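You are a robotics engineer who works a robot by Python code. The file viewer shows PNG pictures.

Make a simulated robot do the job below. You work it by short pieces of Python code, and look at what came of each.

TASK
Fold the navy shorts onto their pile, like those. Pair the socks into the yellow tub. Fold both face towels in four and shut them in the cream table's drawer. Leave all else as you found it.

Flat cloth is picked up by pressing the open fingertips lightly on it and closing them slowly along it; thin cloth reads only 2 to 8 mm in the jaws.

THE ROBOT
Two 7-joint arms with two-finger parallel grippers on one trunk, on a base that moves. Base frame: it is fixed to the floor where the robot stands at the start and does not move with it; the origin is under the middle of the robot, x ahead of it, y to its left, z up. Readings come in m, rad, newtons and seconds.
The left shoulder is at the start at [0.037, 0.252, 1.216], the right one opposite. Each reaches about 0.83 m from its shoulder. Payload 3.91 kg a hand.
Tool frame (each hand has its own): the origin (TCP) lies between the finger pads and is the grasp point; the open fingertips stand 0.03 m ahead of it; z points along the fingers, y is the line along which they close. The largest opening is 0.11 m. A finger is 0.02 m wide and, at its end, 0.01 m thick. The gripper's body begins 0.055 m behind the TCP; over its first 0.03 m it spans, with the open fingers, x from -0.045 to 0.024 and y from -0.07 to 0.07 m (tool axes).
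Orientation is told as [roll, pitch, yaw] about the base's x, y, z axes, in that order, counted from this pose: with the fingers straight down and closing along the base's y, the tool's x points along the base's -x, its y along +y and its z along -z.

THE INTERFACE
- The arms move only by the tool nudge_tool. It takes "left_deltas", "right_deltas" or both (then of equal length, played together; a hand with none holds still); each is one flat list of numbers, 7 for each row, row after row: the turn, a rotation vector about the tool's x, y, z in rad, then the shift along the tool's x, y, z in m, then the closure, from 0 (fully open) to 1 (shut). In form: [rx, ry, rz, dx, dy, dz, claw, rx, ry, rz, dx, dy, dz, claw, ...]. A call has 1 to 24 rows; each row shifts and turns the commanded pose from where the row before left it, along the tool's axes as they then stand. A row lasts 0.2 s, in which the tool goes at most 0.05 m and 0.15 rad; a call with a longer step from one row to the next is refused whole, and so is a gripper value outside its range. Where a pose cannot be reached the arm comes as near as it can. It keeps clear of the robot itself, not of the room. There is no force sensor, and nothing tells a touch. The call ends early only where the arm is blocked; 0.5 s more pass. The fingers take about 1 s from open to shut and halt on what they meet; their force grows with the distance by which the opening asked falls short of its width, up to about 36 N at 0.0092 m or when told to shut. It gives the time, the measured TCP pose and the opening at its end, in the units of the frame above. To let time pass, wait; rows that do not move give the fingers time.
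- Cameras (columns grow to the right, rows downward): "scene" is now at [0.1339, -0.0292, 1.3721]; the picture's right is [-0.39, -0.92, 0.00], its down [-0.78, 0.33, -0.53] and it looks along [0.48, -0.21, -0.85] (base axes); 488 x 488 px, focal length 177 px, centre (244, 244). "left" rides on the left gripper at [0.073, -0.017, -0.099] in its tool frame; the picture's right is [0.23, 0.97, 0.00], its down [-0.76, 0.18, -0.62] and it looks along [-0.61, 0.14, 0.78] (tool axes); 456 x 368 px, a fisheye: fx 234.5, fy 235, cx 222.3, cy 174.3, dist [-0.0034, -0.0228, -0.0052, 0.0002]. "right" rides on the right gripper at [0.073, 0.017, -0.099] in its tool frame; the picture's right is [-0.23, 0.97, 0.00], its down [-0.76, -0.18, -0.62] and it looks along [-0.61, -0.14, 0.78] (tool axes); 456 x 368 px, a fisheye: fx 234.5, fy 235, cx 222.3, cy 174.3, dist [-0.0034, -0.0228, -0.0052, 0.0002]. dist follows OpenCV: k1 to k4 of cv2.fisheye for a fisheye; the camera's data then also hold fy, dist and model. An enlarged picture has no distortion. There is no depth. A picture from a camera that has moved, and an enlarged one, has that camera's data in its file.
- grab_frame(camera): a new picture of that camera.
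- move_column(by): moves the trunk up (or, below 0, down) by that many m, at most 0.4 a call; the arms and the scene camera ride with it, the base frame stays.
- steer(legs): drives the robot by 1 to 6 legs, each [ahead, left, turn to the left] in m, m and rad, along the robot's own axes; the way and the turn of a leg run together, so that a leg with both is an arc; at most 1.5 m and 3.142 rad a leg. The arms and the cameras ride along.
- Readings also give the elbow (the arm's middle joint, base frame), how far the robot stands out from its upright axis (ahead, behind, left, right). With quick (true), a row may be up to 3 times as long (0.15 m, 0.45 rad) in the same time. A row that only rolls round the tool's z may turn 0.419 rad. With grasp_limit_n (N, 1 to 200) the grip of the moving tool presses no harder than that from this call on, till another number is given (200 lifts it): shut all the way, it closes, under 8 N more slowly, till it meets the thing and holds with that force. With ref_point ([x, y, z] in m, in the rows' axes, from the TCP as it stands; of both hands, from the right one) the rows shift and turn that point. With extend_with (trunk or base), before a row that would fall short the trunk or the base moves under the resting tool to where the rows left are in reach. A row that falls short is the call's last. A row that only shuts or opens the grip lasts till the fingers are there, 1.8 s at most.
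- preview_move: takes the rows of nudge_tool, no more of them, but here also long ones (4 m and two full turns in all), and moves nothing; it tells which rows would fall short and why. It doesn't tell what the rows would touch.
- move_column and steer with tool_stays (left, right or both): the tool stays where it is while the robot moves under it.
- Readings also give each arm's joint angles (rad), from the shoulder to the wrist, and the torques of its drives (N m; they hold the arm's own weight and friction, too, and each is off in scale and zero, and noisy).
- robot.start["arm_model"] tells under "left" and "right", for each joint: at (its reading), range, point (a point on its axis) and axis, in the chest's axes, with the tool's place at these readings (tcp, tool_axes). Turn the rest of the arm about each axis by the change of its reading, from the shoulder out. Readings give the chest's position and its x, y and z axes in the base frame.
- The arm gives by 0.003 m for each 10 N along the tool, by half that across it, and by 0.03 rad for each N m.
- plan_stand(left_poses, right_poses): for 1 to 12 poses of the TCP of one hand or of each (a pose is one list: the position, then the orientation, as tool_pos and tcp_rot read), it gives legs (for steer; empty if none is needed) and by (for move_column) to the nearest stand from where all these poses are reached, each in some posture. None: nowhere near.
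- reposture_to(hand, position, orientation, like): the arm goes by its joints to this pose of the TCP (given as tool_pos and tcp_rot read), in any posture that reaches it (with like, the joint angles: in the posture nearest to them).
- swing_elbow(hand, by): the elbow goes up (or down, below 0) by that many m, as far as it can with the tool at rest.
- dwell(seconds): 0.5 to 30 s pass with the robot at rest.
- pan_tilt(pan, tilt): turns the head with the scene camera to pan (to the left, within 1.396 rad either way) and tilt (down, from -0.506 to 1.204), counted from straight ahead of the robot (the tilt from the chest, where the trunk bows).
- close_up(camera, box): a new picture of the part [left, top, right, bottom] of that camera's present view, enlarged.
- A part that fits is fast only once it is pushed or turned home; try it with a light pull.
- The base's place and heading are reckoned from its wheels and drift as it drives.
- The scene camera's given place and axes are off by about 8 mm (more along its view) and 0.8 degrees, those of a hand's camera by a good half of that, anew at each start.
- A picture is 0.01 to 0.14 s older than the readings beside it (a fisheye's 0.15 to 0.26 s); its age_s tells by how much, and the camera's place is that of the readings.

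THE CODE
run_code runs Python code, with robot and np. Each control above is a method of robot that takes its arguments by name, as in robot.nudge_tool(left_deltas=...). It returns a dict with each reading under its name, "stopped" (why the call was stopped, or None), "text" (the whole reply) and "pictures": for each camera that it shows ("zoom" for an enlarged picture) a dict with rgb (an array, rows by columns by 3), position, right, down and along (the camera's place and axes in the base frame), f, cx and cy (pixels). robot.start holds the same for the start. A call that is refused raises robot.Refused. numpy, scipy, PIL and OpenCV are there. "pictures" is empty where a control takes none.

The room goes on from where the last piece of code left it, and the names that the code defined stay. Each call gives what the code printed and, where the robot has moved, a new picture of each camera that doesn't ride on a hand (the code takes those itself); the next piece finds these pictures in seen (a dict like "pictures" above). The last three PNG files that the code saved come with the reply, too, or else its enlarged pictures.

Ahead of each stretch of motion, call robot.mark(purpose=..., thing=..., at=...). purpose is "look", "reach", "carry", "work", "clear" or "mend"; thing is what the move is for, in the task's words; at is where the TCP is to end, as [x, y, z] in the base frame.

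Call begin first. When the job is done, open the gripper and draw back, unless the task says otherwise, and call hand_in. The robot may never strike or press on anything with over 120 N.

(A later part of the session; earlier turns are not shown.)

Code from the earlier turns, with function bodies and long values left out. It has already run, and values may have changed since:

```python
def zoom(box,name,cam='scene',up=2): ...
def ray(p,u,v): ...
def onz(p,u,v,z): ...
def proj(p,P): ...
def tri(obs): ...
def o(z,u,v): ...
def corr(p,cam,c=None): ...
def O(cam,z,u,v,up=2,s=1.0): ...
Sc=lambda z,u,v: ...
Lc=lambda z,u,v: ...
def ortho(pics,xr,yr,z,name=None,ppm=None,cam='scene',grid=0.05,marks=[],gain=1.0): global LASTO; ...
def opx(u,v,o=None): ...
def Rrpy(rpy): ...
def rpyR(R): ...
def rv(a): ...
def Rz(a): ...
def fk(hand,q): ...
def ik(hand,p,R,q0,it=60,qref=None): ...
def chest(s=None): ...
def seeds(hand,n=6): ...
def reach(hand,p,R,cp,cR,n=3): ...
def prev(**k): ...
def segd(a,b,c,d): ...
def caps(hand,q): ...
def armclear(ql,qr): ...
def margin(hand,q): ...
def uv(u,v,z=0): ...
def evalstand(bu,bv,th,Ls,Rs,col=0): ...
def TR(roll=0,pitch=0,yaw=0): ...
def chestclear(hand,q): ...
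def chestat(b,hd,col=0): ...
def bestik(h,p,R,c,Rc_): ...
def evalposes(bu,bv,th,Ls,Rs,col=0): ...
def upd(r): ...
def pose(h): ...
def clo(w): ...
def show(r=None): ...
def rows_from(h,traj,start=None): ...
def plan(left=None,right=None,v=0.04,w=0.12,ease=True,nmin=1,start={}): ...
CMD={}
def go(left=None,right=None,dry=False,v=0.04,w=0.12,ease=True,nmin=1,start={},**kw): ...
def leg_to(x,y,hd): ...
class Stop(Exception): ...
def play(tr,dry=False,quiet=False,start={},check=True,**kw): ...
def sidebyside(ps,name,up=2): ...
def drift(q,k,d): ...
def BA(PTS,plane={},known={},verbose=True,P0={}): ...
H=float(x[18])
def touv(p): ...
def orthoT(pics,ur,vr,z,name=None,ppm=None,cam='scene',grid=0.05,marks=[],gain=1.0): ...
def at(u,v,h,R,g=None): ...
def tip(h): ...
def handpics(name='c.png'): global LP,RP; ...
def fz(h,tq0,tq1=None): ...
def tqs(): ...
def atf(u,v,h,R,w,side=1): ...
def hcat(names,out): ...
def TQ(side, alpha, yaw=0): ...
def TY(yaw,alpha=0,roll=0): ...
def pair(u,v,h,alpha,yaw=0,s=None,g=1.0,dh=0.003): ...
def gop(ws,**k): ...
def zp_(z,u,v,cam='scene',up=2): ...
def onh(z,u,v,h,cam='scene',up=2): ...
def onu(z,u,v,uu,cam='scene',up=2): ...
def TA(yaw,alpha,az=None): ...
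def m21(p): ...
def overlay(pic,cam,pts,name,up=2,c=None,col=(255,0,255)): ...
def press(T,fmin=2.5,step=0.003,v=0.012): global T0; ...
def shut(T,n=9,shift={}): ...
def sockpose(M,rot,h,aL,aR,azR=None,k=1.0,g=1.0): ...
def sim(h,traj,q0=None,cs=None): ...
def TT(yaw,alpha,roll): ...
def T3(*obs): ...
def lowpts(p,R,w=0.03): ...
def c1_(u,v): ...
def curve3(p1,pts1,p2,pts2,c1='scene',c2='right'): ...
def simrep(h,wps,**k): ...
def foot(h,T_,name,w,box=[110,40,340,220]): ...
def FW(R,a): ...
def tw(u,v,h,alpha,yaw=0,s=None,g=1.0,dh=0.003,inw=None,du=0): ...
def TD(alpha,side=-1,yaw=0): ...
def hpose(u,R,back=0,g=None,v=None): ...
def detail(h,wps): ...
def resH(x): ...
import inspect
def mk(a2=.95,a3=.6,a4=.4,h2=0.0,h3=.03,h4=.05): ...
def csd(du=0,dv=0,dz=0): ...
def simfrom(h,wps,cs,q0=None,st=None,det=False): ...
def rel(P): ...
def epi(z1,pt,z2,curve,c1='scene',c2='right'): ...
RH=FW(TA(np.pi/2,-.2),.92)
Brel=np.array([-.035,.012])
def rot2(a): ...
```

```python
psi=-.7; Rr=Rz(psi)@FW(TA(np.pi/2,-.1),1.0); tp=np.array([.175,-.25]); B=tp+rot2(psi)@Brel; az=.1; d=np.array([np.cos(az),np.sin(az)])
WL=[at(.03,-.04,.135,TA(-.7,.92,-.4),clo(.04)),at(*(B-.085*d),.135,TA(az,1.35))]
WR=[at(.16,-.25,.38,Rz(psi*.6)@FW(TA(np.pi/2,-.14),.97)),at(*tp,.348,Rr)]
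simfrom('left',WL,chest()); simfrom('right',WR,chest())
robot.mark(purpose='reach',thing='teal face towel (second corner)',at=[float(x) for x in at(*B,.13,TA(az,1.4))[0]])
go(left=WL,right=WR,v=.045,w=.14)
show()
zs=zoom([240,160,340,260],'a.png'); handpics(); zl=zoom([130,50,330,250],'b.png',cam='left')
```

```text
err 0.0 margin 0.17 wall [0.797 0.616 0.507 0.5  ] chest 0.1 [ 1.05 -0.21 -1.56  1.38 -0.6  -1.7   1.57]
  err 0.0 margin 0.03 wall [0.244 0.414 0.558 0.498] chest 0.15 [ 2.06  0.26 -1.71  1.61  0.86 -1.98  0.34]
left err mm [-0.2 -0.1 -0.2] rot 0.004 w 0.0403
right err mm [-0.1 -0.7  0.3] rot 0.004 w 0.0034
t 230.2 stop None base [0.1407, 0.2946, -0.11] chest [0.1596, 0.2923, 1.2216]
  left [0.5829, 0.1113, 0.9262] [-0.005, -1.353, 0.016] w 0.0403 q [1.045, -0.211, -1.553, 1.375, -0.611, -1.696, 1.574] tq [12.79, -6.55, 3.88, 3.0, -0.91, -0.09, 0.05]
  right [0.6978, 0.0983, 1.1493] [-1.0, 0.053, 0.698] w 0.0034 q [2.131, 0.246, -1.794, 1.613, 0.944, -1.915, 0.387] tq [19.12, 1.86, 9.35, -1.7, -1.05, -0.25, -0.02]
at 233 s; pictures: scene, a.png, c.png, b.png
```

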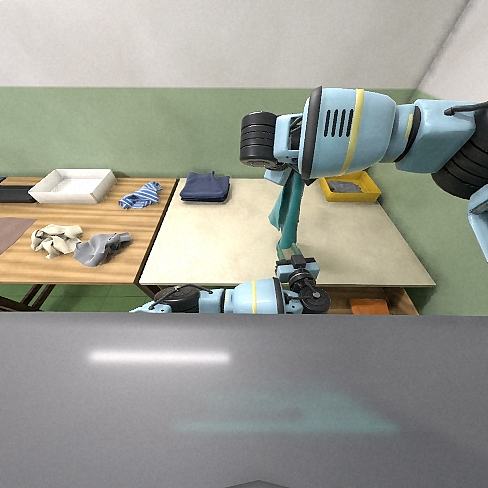

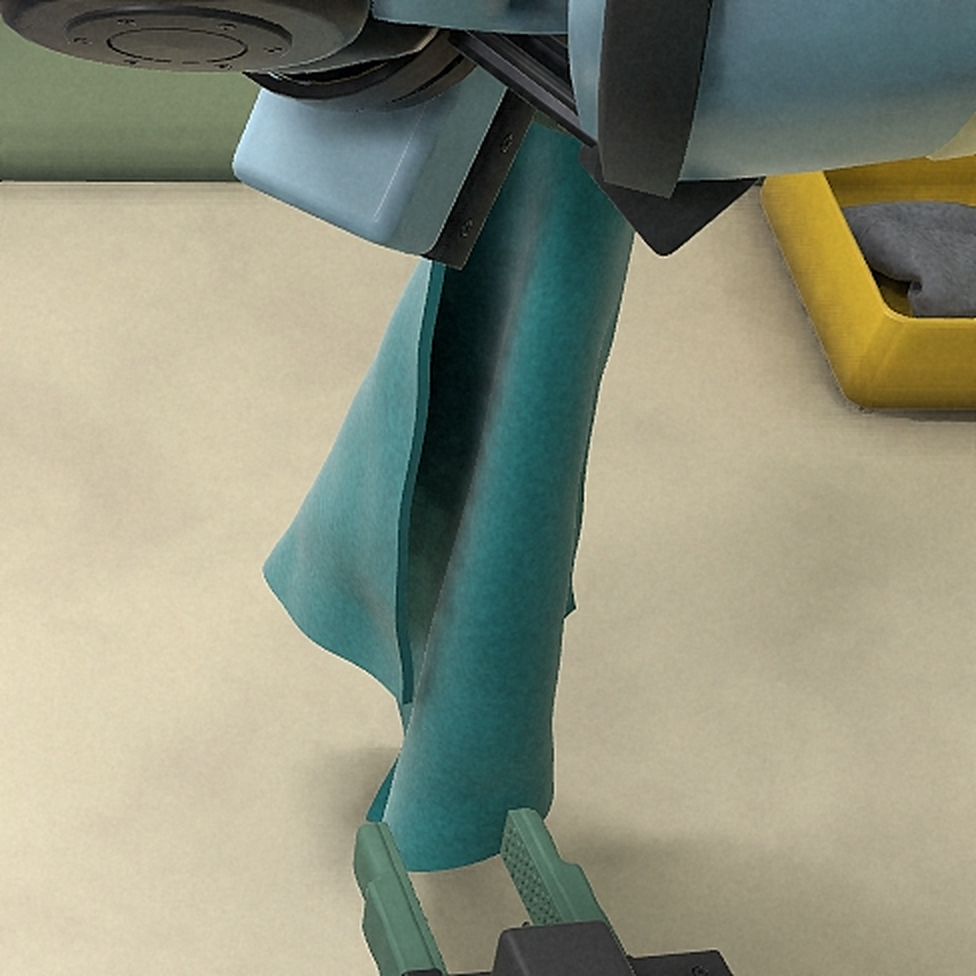

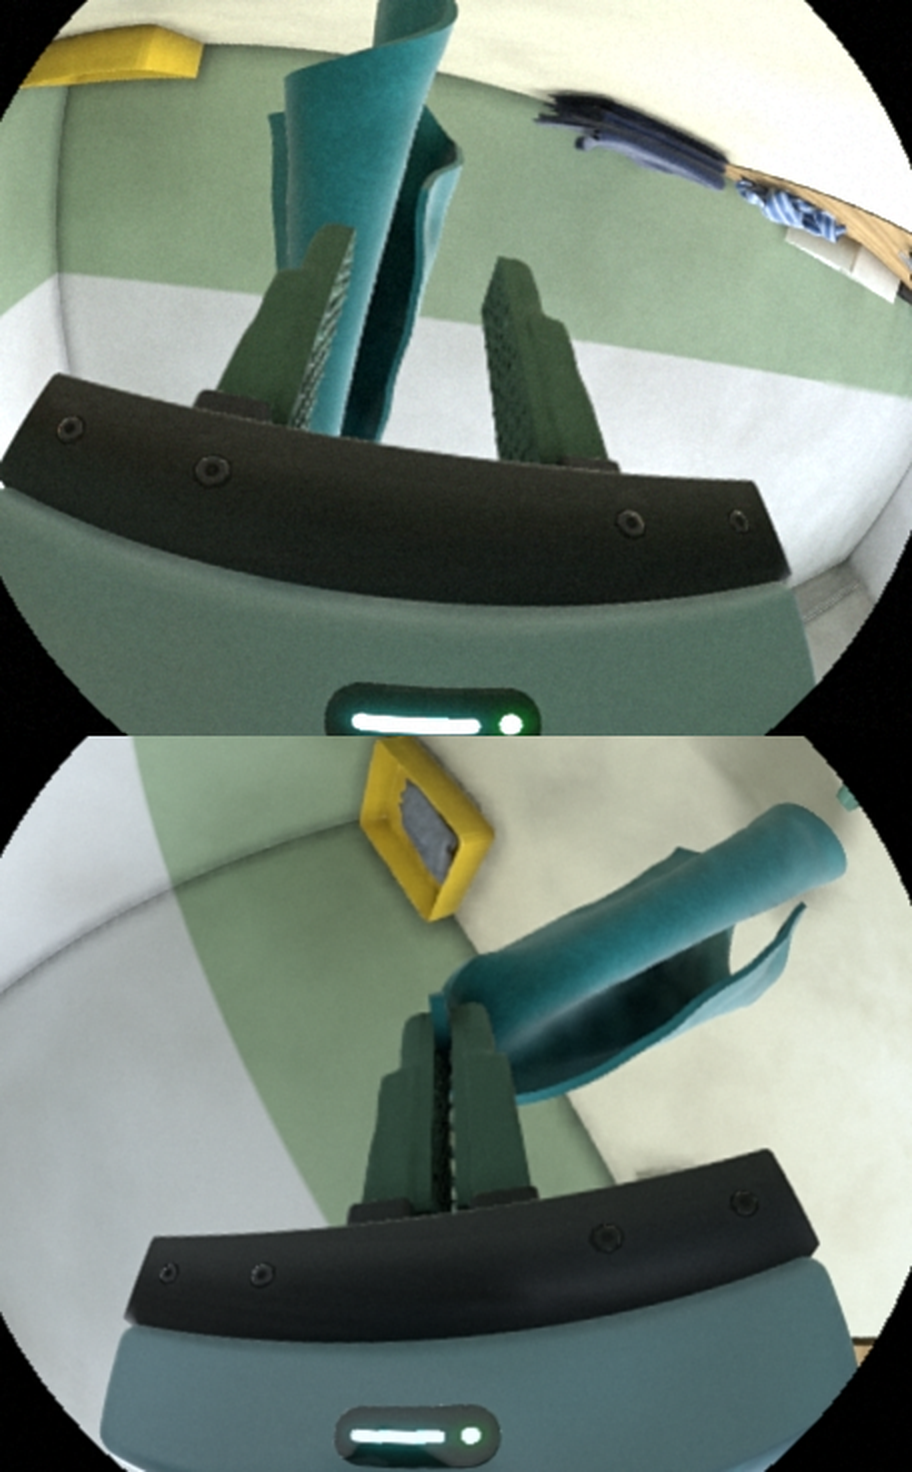

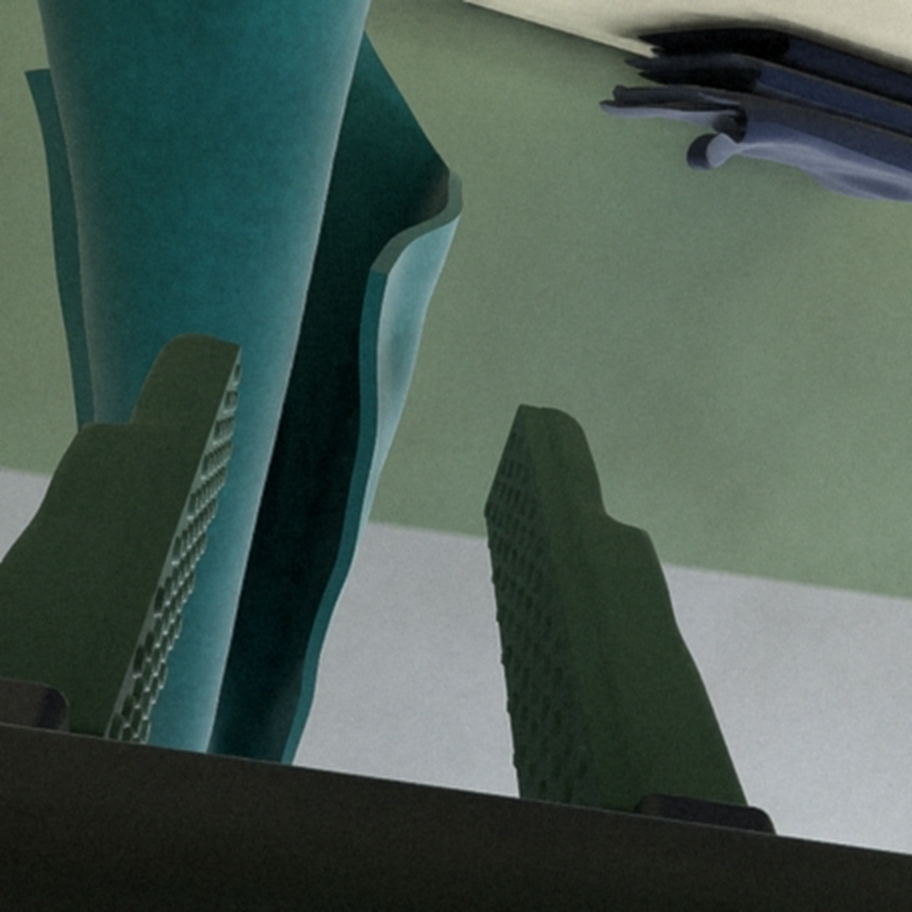

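```python
print('B',T3(zp_(zs,405,703),zp_(zl,378,270,'left')),T3(zp_(RP,803,169,'right'),zp_(zl,378,270,'left')),T3(zp_(zs,405,703),zp_(RP,803,169,'right'),zp_(zl,378,270,'left')))
cv_=[(378,268),(395,245),(425,226),(452,205),(455,175),(420,120),(368,35)]
for pt in[(385,680),(350,660),(315,640),(265,572)]:
    b=epi(zs,pt,zl,cv_,'scene','left'); print(pt,round(b[0],4),b[1].round(3),b[2].round())
for pt in[(790,205),(785,232),(750,268)]:
    b=epi(RP,pt,zl,cv_,'right','left'); print('R',pt,round(b[0],4),b[1].round(3),b[2].round())
ce=[(378,268),(368,330),(368,410),(350,520),(338,585),(315,650),(290,760)]
for pt in[(404,650),(402,600),(404,530),(420,430)]:
    b=epi(zs,pt,zl,ce,'scene','left'); print('up',pt,round(b[0],4),b[1].round(3),b[2].round())
print('D',T3(zp_(zs,575,610),zp_(zl,25,72,'left')))
print(tip('left'))
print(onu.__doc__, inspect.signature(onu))
for u in(.13,.15,.17): print('bulge left edge',onu(zl,290,360,u,'left'),onu(zl,262,500,u,'left'))
zl2=zoom([130,50,330,250],'b.png',cam='left')
```

```text
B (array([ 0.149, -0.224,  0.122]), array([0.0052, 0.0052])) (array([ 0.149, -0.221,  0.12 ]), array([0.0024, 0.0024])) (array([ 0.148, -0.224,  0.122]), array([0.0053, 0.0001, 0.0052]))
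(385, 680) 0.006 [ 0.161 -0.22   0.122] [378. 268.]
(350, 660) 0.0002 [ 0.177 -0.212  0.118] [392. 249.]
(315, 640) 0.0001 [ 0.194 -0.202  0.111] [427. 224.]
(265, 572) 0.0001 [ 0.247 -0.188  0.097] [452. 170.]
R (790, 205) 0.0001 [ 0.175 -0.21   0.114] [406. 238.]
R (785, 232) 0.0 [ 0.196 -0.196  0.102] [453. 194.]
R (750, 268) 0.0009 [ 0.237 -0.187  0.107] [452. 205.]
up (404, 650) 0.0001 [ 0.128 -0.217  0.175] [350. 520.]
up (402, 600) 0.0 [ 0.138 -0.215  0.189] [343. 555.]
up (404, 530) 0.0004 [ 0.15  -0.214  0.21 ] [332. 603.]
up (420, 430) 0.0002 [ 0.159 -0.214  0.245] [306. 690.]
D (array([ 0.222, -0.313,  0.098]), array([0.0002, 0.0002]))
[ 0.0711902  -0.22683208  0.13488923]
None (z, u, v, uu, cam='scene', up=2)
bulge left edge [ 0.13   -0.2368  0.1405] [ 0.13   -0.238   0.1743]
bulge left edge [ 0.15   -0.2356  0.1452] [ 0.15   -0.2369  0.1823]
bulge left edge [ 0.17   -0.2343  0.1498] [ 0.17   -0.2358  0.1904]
at 234 s; pictures: b.png
```

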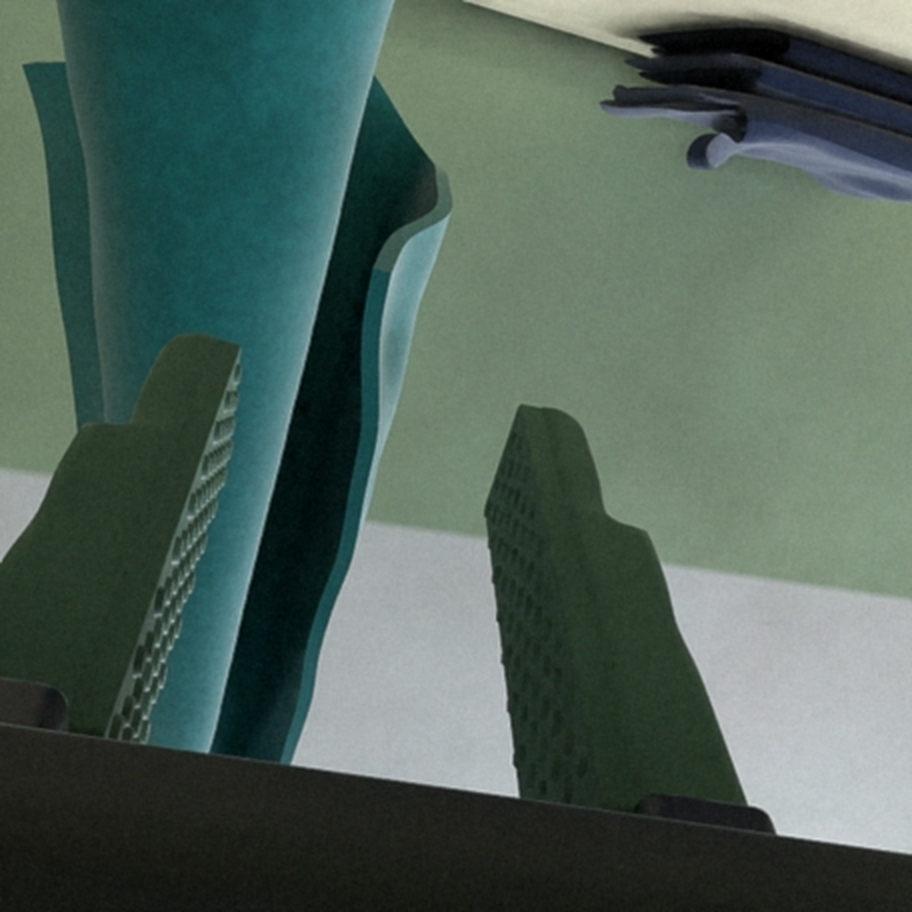

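```python
az=.15; d=np.array([np.cos(az),np.sin(az)]); gB=np.array([.171,-.2085]); RB=TA(az,1.4)
WL=[at(*(gB-.05*d),.136,RB,clo(.036)),at(*gB,.131,RB)]
simfrom('left',WL,chest())
go(left=WL,v=.03)
zl=zoom([130,50,330,250],'b.png',cam='left'); zs=zoom([260,200,320,260],'a.png'); zr=zoom([330,20,440,130],'c.png',cam='right')
```

```text
err 0.0 margin 0.16 wall [0.785 0.614 0.506 0.502] chest 0.1 [ 1.15 -0.24 -1.48  1.06 -0.58 -1.47  1.67]
left err mm [ 0.6 -0.1 -0.2] rot 0.003 w 0.0363
at 238 s; pictures: scene, b.png, a.png, c.png
```

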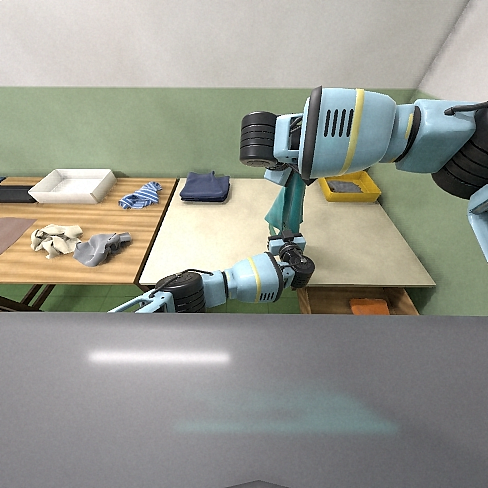

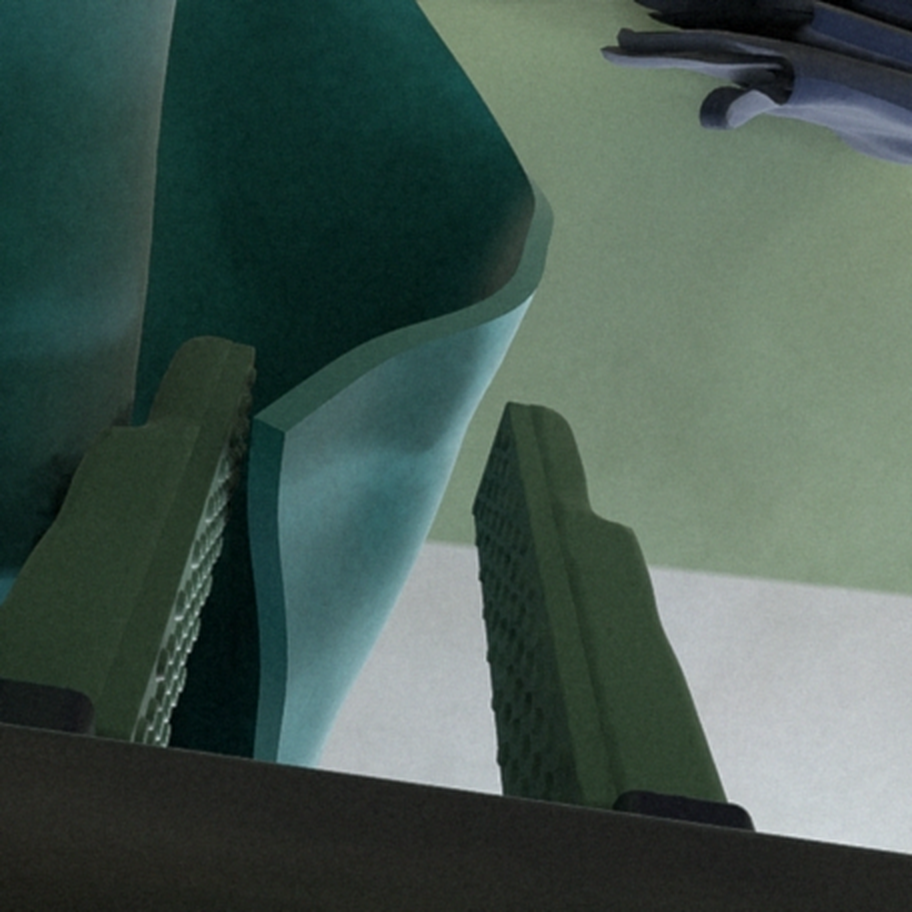

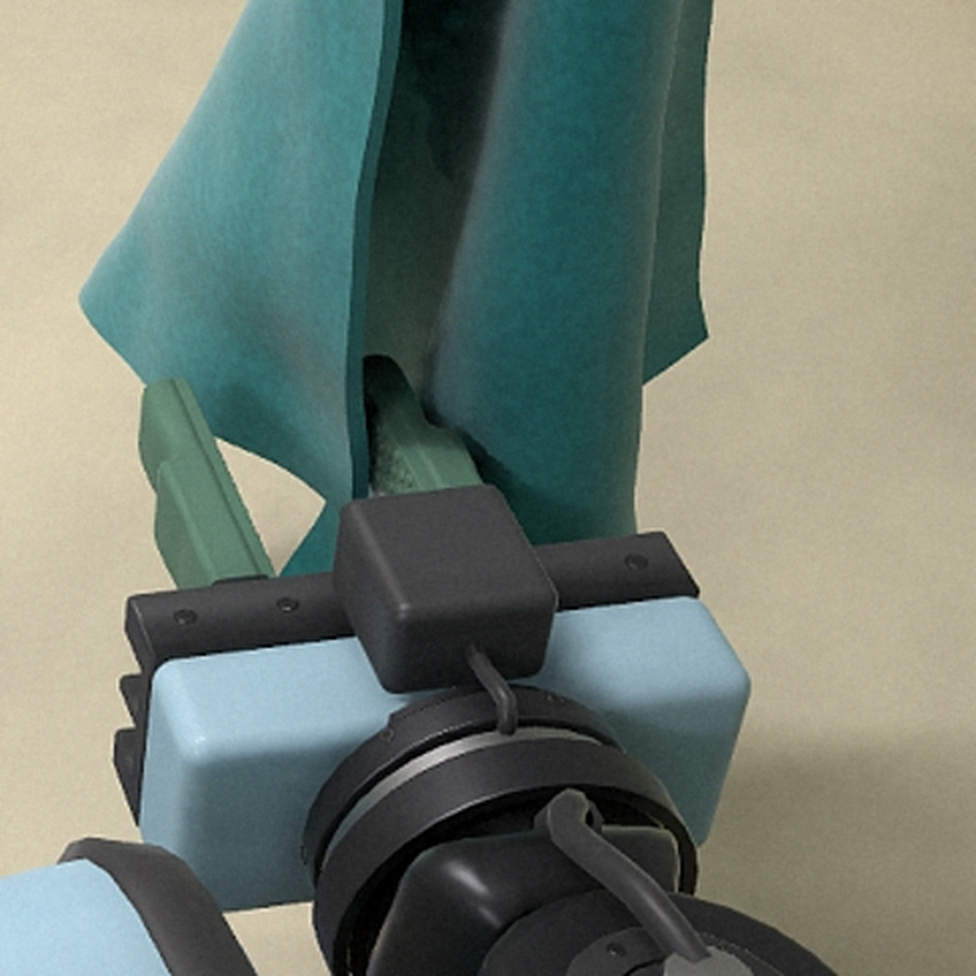

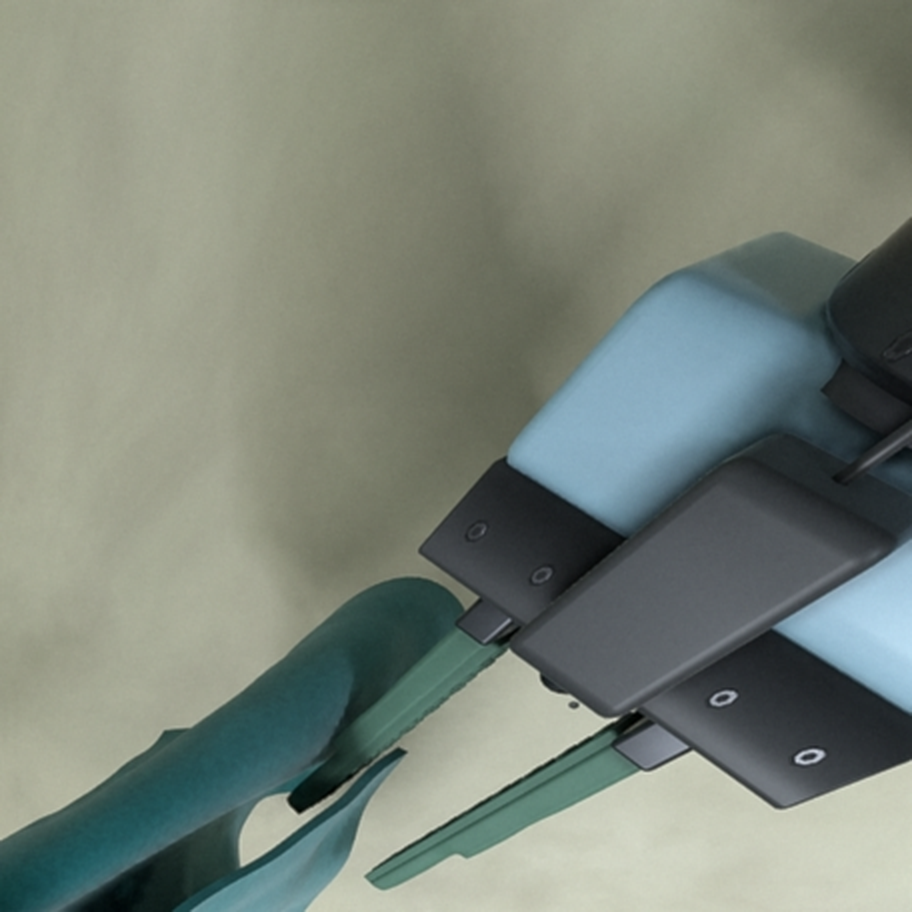

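```python
X,e=tri([zp_(zl,270,425,'left'),zp_(zr,403,750,'right')]); p,R=pose('left'); print('B in tool',(R.T@(X-p)).round(4),e)
p,R=CMD['left']
go(left=[(p-0.002*R[:,1]*np.sign(R[1,1]),R,1.0)],nmin=4,ease=False,start={'left':CMD['left']})
show(); zl=zoom([130,50,330,250],'b.png',cam='left')
def tw2(u,v,h,alpha,s=.245,il=.05,ir=-.3,g=1.0,dh=.003,du=0):
    Rl=FW(TA(-np.pi/2,il),alpha); Rr=FW(TA(np.pi/2,ir),alpha)
    return at(u+du/2,v+s/2,h-dh/2,Rl,g),at(u-du/2,v-s/2,h+dh/2,Rr,g)
vT=-.125
Lf,Rf=tw2(.10,vT,.30,.75,s=.235)
WL=[at(.135,-.165,.15,TA(-.35,1.25,-.25)),at(.11,-.085,.21,FW(TA(-1.1,.7),.45)),Lf]
WR=[at(.165,-.25,.345,Rz(-.5)@FW(TA(np.pi/2,-.12),.97)),at(.135,-.245,.33,Rz(-.25)@FW(TA(np.pi/2,-.2),.88)),Rf]
simfrom('left',WL,chest()); simfrom('right',WR,chest())
tr=plan(WL,WR,v=.04,w=.14)
for a,b in zip(tr['left'],tr['right']):
    ta=a[0]+.03*a[1][:,2]; tb=b[0]+.03*b[1][:,2]; print(np.linalg.norm(ta-tb).round(3),np.linalg.norm((a[0]-.15*a[1][:,2])-(b[0]-.15*b[1][:,2])).round(3),end=' | ')
```

```text
B in tool [ 0.0115 -0.014   0.0032] [6.702225395963563e-05, 6.702225395965318e-05]
left err mm [ 0.  -0.2 -0.2] rot 0.004 w 0.0028
t 240.7 stop None base [0.1407, 0.2946, -0.11] chest [0.1597, 0.2923, 1.2215]
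  left [0.6839, 0.1168, 0.9207] [0.01, -1.398, 0.045] w 0.0028 q [1.147, -0.251, -1.477, 1.049, -0.581, -1.463, 1.669] tq [15.01, -6.41, 3.77, 2.11, -1.0, -0.23, 0.1]
  right [0.6977, 0.0983, 1.1494] [-1.0, 0.052, 0.7] w 0.0034 q [2.131, 0.248, -1.794, 1.613, 0.942, -1.915, 0.387] tq [19.02, 1.66, 9.88, -2.14, -0.9, -0.32, 0.01]
  err 0.0 margin 0.23 wall [0.808 0.635 0.531 0.523] chest 0.12 [ 2.21  0.54 -1.85  2.14  1.   -1.34  0.15]
  err 0.0 margin 0.12 wall [0.259 0.431 0.578 0.515] chest 0.13 [ 2.14  0.49 -1.79  2.08  1.01 -1.7   0.09]
0.22 0.298 | 0.218 0.279 | 0.216 0.263 | 0.214 0.251 | 0.211 0.244 | 0.208 0.238 | 0.205 0.234 | 0.203 0.233 | 0.202 0.234 | 0.203 0.23 | 0.206 0.22 | 0.21 0.211 | 0.216 0.203 | 0.224 0.196 | 0.231 0.193 | 0.235 0.191 |
at 241 s; pictures: scene, b.png
```

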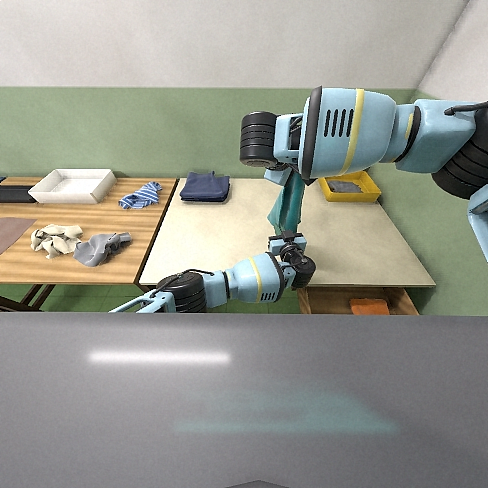

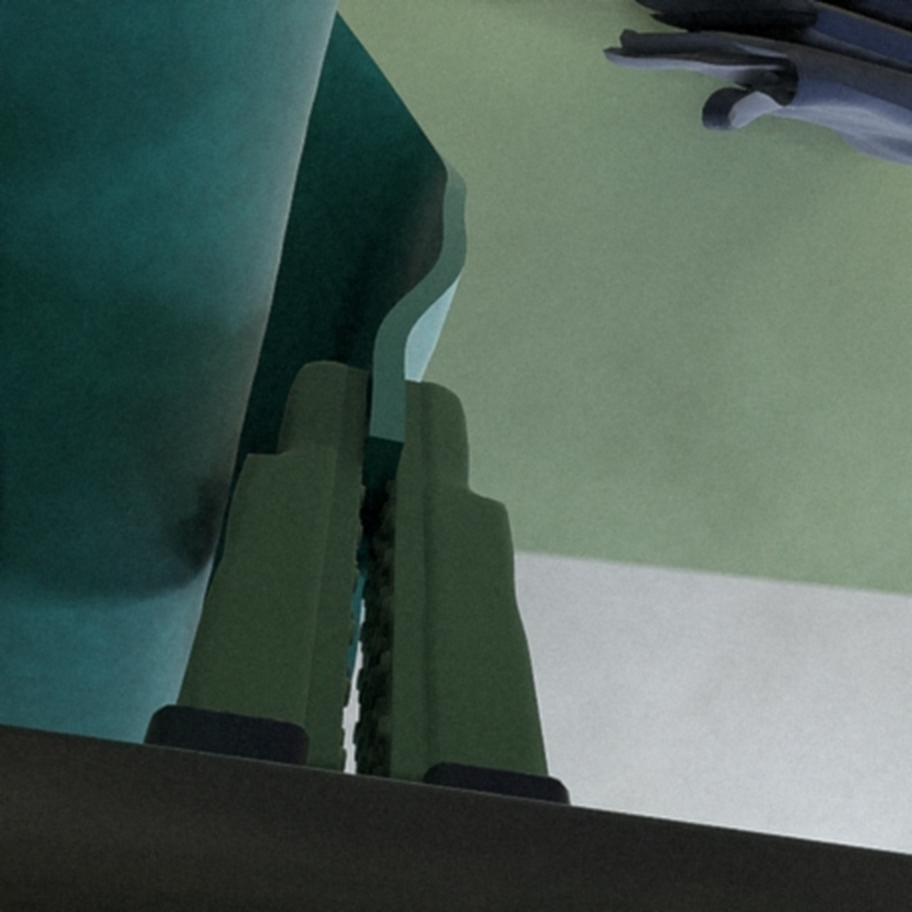

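```python
Lf,Rf=tw2(.10,vT,.295,.72,s=.24)
WL[-1]=Lf; WR[-1]=Rf
robot.mark(purpose='work',thing='teal face towel (spread it)',at=[float(x) for x in Rf[0]])
go(left=WL,right=WR,v=.035,w=.12)
show()
zs=zoom([190,160,330,300],'a.png'); handpics()
```

```text
left err mm [-0.1 -0.1 -0.2] rot 0.004 w 0.0028
right err mm [0.5 0.6 0.2] rot 0.003 w 0.0031
t 246.3 stop None base [0.1407, 0.2947, -0.11] chest [0.1593, 0.2925, 1.2221]
  left [0.6416, 0.3331, 1.1007] [0.719, -0.035, -1.698] w 0.0028 q [2.213, 0.543, -1.857, 2.128, 1.031, -1.323, 0.133] tq [16.25, -0.81, 5.8, -2.17, -0.74, -0.45, 0.01]
  right [0.6217, 0.102, 1.1031] [-0.74, 0.224, 1.277] w 0.0031 q [2.176, 0.487, -1.831, 2.061, 1.054, -1.651, 0.091] tq [15.96, 1.63, 9.66, -1.54, -0.61, -0.37, -0.16]
at 248 s; pictures: scene, a.png, c.png
```

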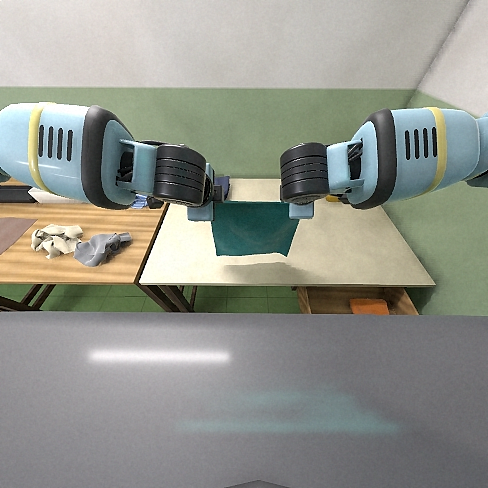

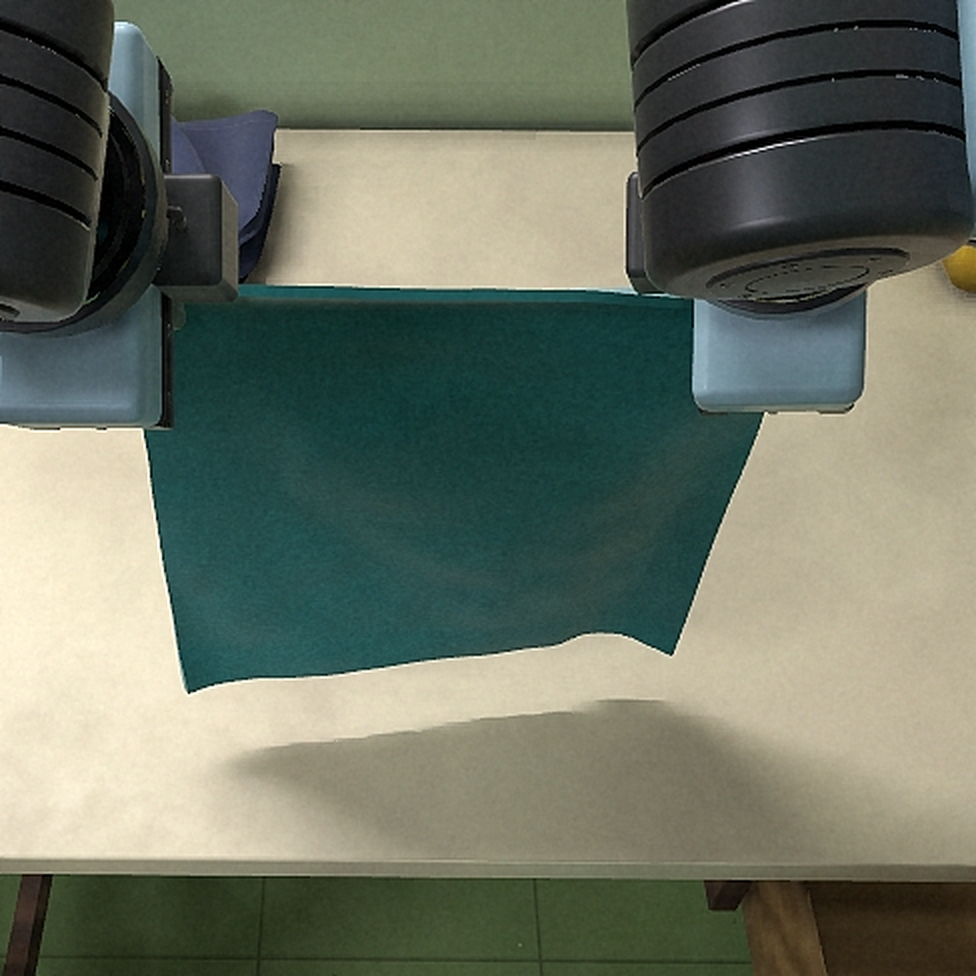

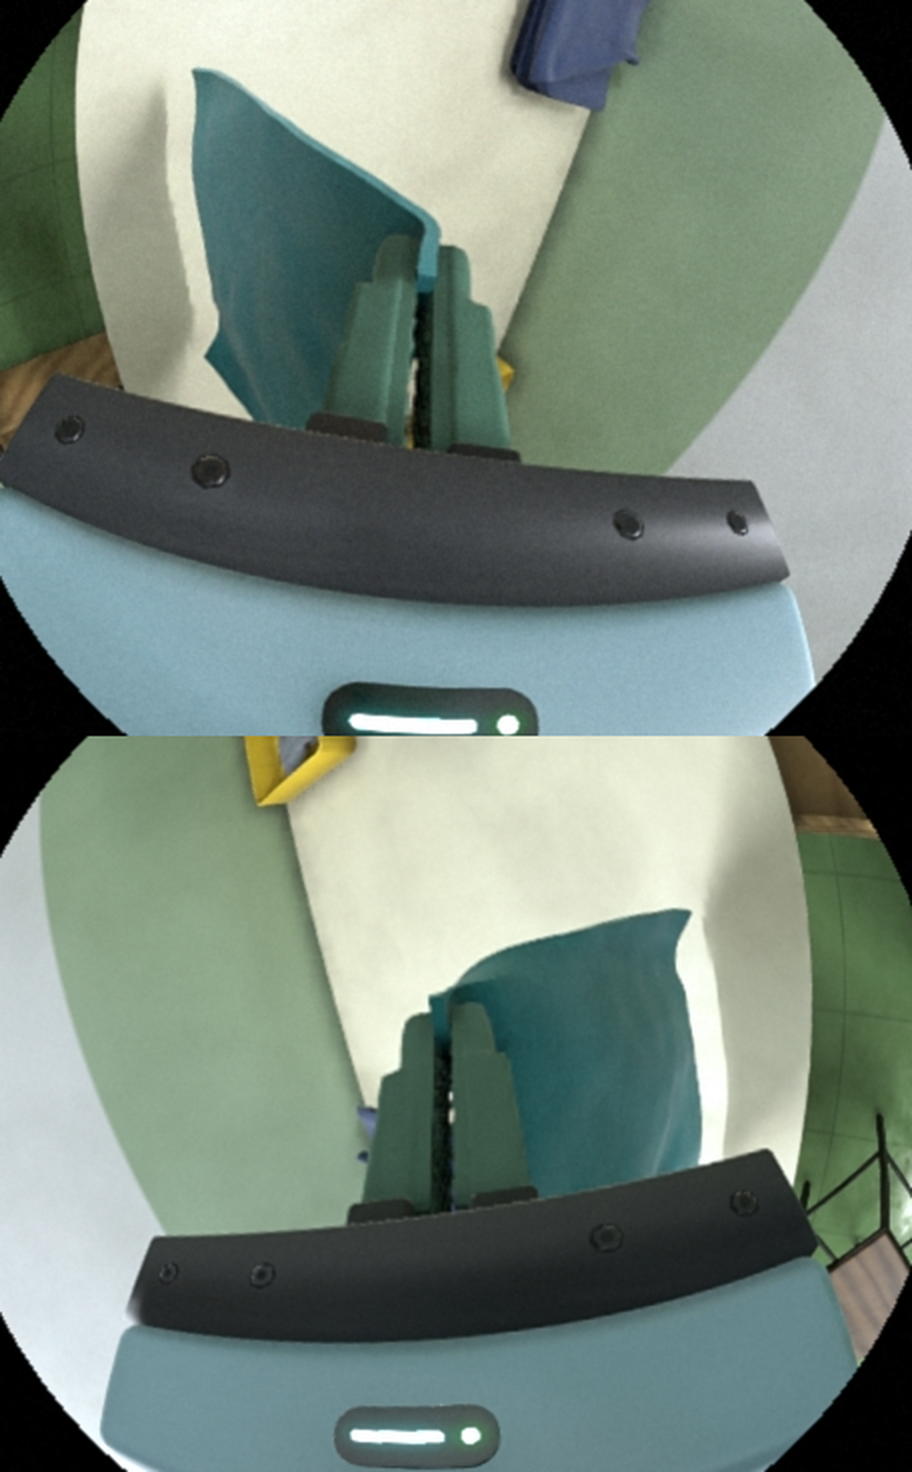

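```python
print('BL',T3(zp_(zs,188,692),zp_(LP,195,70,'left')))
print('BR',T3(zp_(zs,673,655),zp_(RP,690,176,'right')),T3(zp_(LP,206,356,'left'),zp_(RP,690,176,'right')))
print(tip('left'),tip('right'))
zs=zoom([190,160,330,300],'a.png'); handpics()
```

```text
BL (array([0.092, 0.012, 0.033]), array([0.001, 0.001]))
BR (array([ 0.088, -0.251,  0.068]), array([0.0027, 0.0027])) (array([ 0.089, -0.251,  0.048]), array([0.0028, 0.0028]))
[ 0.09984763 -0.00507032  0.29331138] [ 0.1003759  -0.244412    0.29667093]
at 249 s; pictures: a.png, c.png
```

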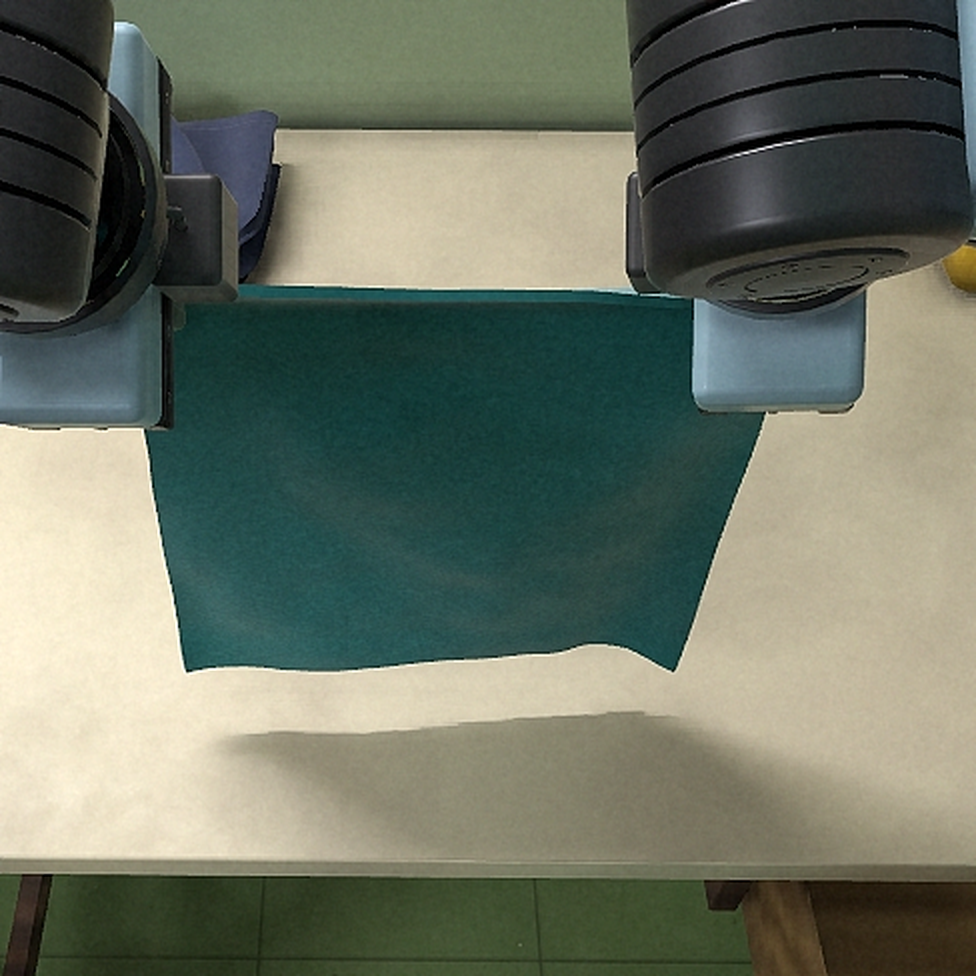

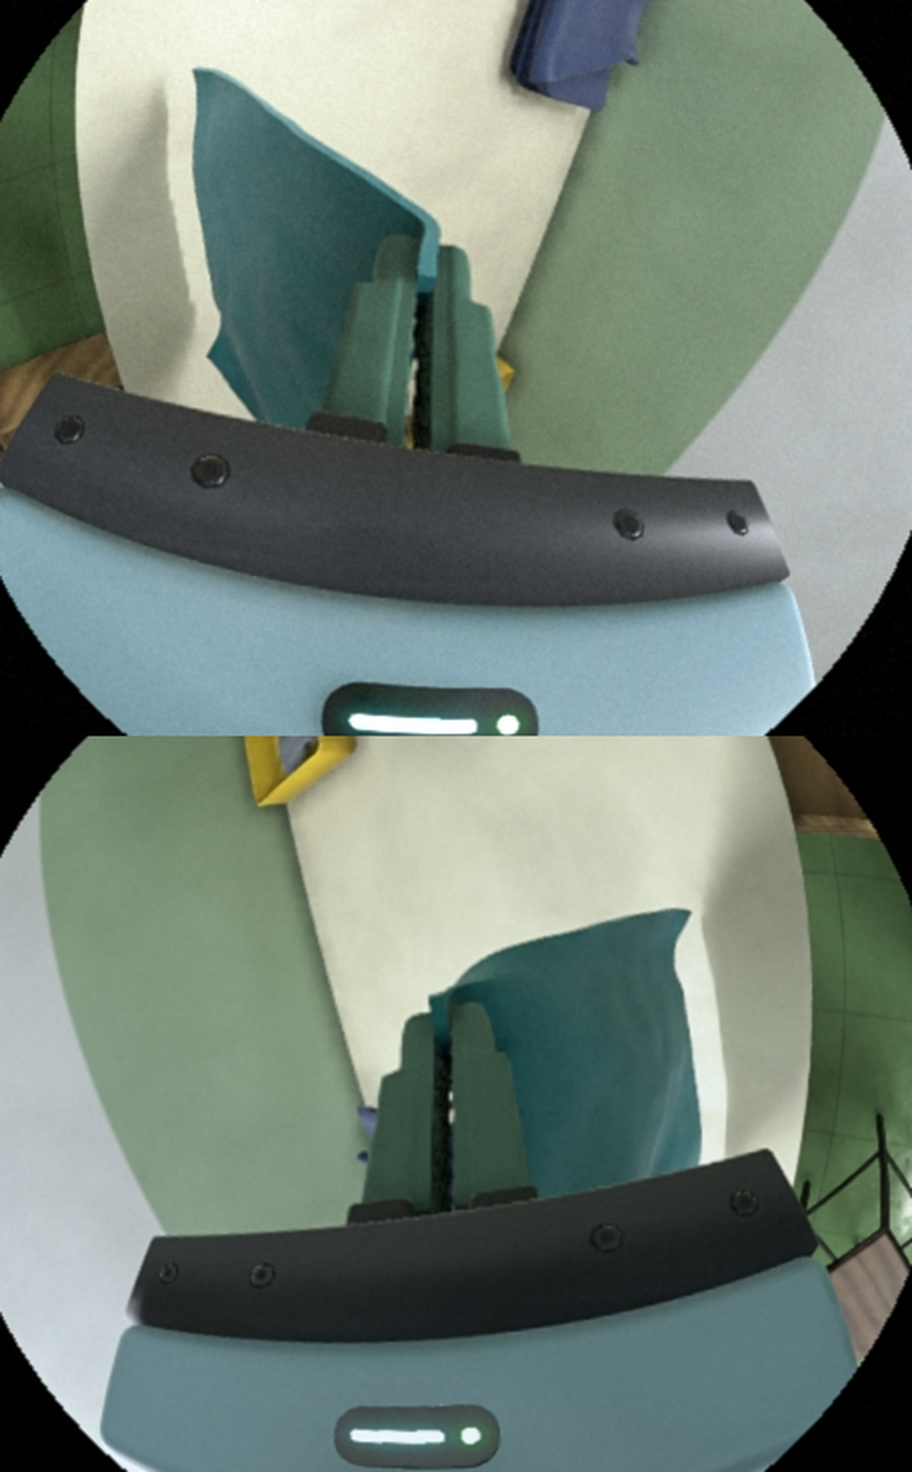

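```python
def W2(pts,**k):
    L=[tw2(u,vT,h,a,**k) for u,h,a in pts]; return [a[0] for a in L],[a[1] for a in L]
lay=[(.09,.262,.7),(.094,.243,.68),(.122,.229,.67),(.157,.206,.66),(.202,.165,.65),(.252,.113,.65)]
WL,WR=W2(lay,s=.242)
simfrom('left',WL,chest()); simfrom('right',WR,chest())
robot.mark(purpose='work',thing='teal face towel (first fold)',at=[float(x) for x in WR[-1][0]])
go(left=WL,right=WR,v=.025)
zs=zoom([195,195,315,315],'a.png'); handpics()
```

```text
err 0.0 margin 0.36 wall [0.973 0.838 0.762 0.747] chest 0.13 [ 1.84  0.32 -1.99  1.36  0.93 -0.88 -0.15]
  err 0.0 margin 0.36 wall [0.259 0.43  0.574 0.511] chest 0.13 [ 1.81  0.24 -1.97  1.26  0.88 -1.19 -0.17]
left err mm [-0.5 -0.9  0.3] rot 0.007 w 0.0028
right err mm [-0.1 -0.1  0.8] rot 0.004 w 0.0031
at 252 s; pictures: scene, a.png, c.png
```

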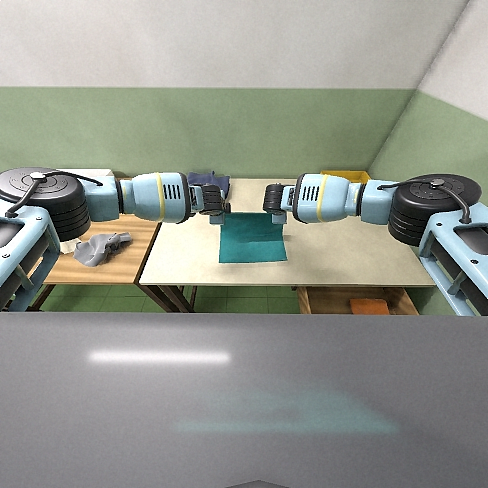

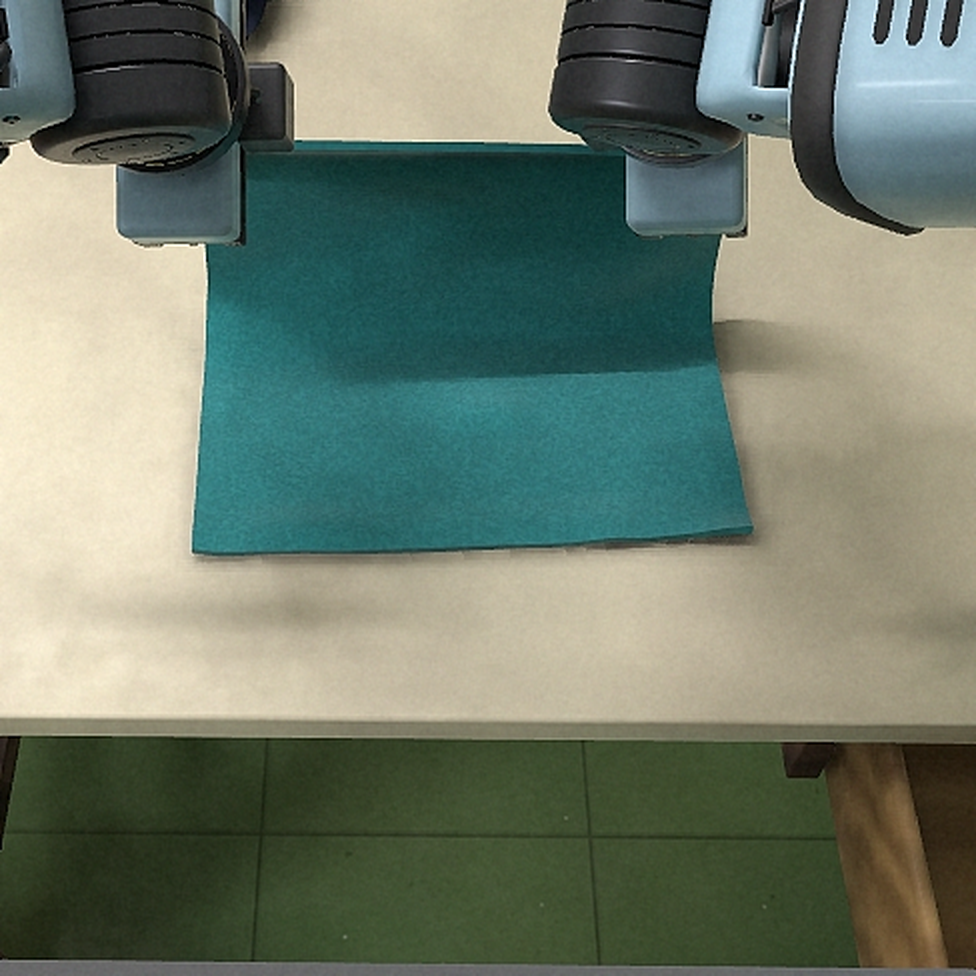

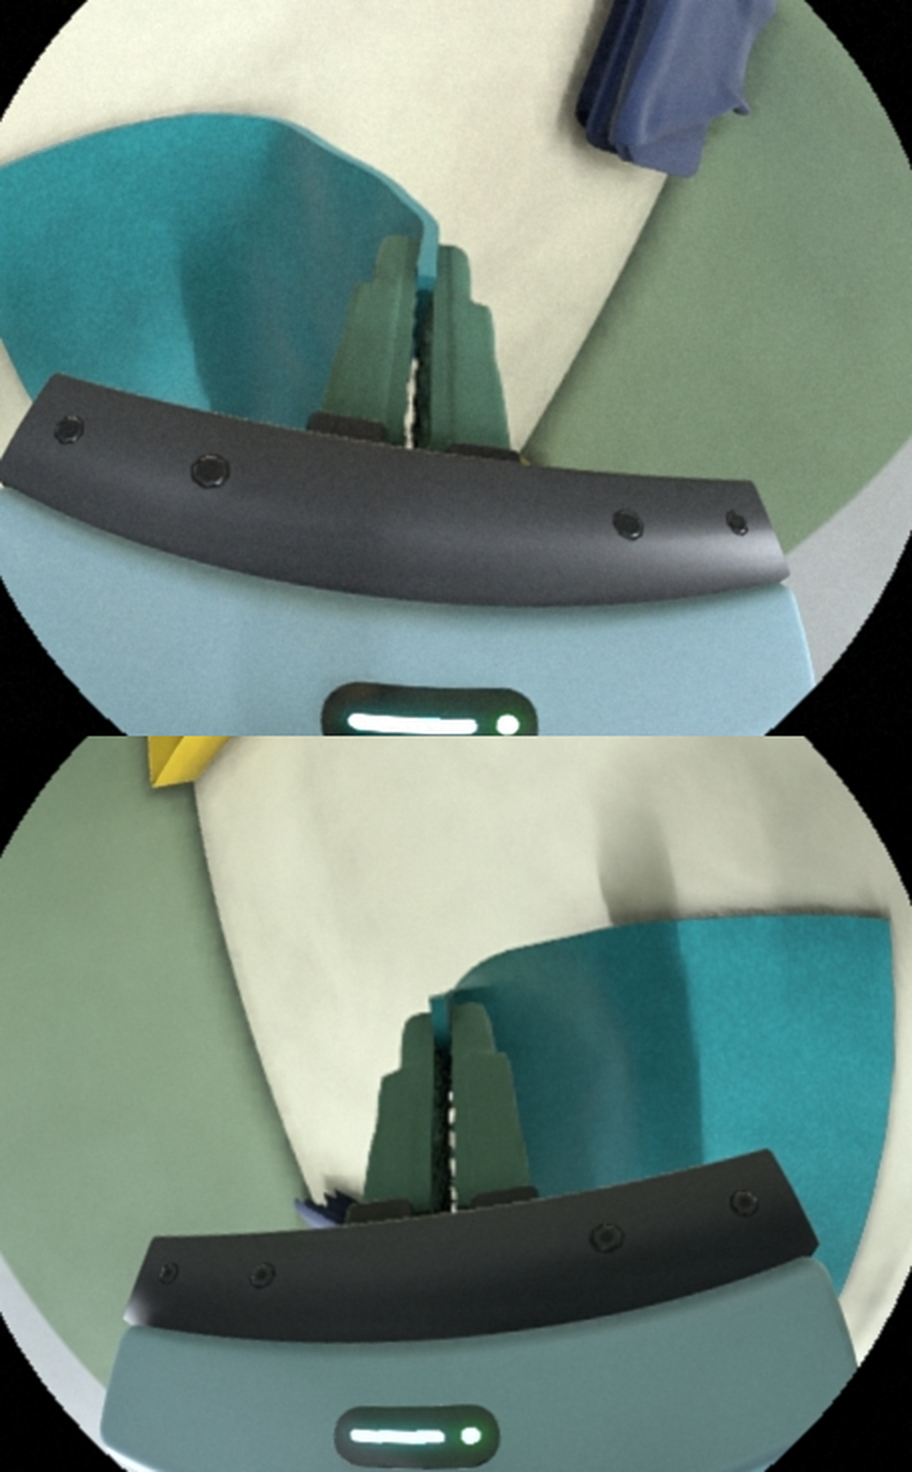

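```python
print(onh(zs,193,552,.003),onh(zs,470,548,.003),onh(zs,752,529,.005),onh(RP,890,183,.005,'right'))
print(onh(zs,203,400,.003),onh(zs,722,390,.003),onh(RP,680,182,.004,'right'),onh(LP,100,132,.004,'left'))
for h_ in('left','right'):
    p,R=pose(h_); c=p+R@(np.array([.0115,0,.003]) if h_=='left' else np.array([.015,0,.018])); print(h_,tip(h_).round(4),np.append(touv(c),c[2]-H).round(4))
```

```text
[0.0931 0.0094 0.003 ] [ 0.0946 -0.1268  0.003 ] [ 0.1035 -0.267   0.005 ] [ 0.0973 -0.2635  0.005 ]
[0.1874 0.0115 0.003 ] [ 0.1925 -0.2655  0.003 ] [ 0.2027 -0.2612  0.004 ] [0.1612 0.0159 0.004 ]
left [ 0.2517 -0.005   0.1119] [0.2356 0.0079 0.1328]
right [ 0.2519 -0.2462  0.1153] [ 0.2423 -0.257   0.128 ]
at 252 s; pictures: none, as the robot has not moved
```

```python
vT=-.124
WL,WR=W2([(.215,.102,.6),(.17,.06,.47),(.128,.019,.3)],s=.242,du=.002)
simfrom('left',WL,chest()); simfrom('right',WR,chest())
go(left=WL,right=WR,v=.025)
zs=zoom([205,205,305,305],'a.png'); zl=zoom([100,20,340,260],'b.png',cam='left'); zr=zoom([100,20,340,260],'c.png',cam='right')
```

```text
err 0.0 margin 0.55 wall [0.983 0.843 0.763 0.748] chest 0.21 [ 1.74  0.37 -2.02  1.52  1.13 -0.95 -0.17]
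  err 0.0 margin 0.57 wall [0.316 0.454 0.575 0.512] chest 0.2 [ 1.71  0.3  -1.99  1.45  1.06 -1.29 -0.19]
left err mm [0.4 0.4 0.1] rot 0.004 w 0.0028
right err mm [ 0.5  0.5 -0.1] rot 0.005 w 0.0031
at 254 s; pictures: scene, a.png, b.png, c.png
```

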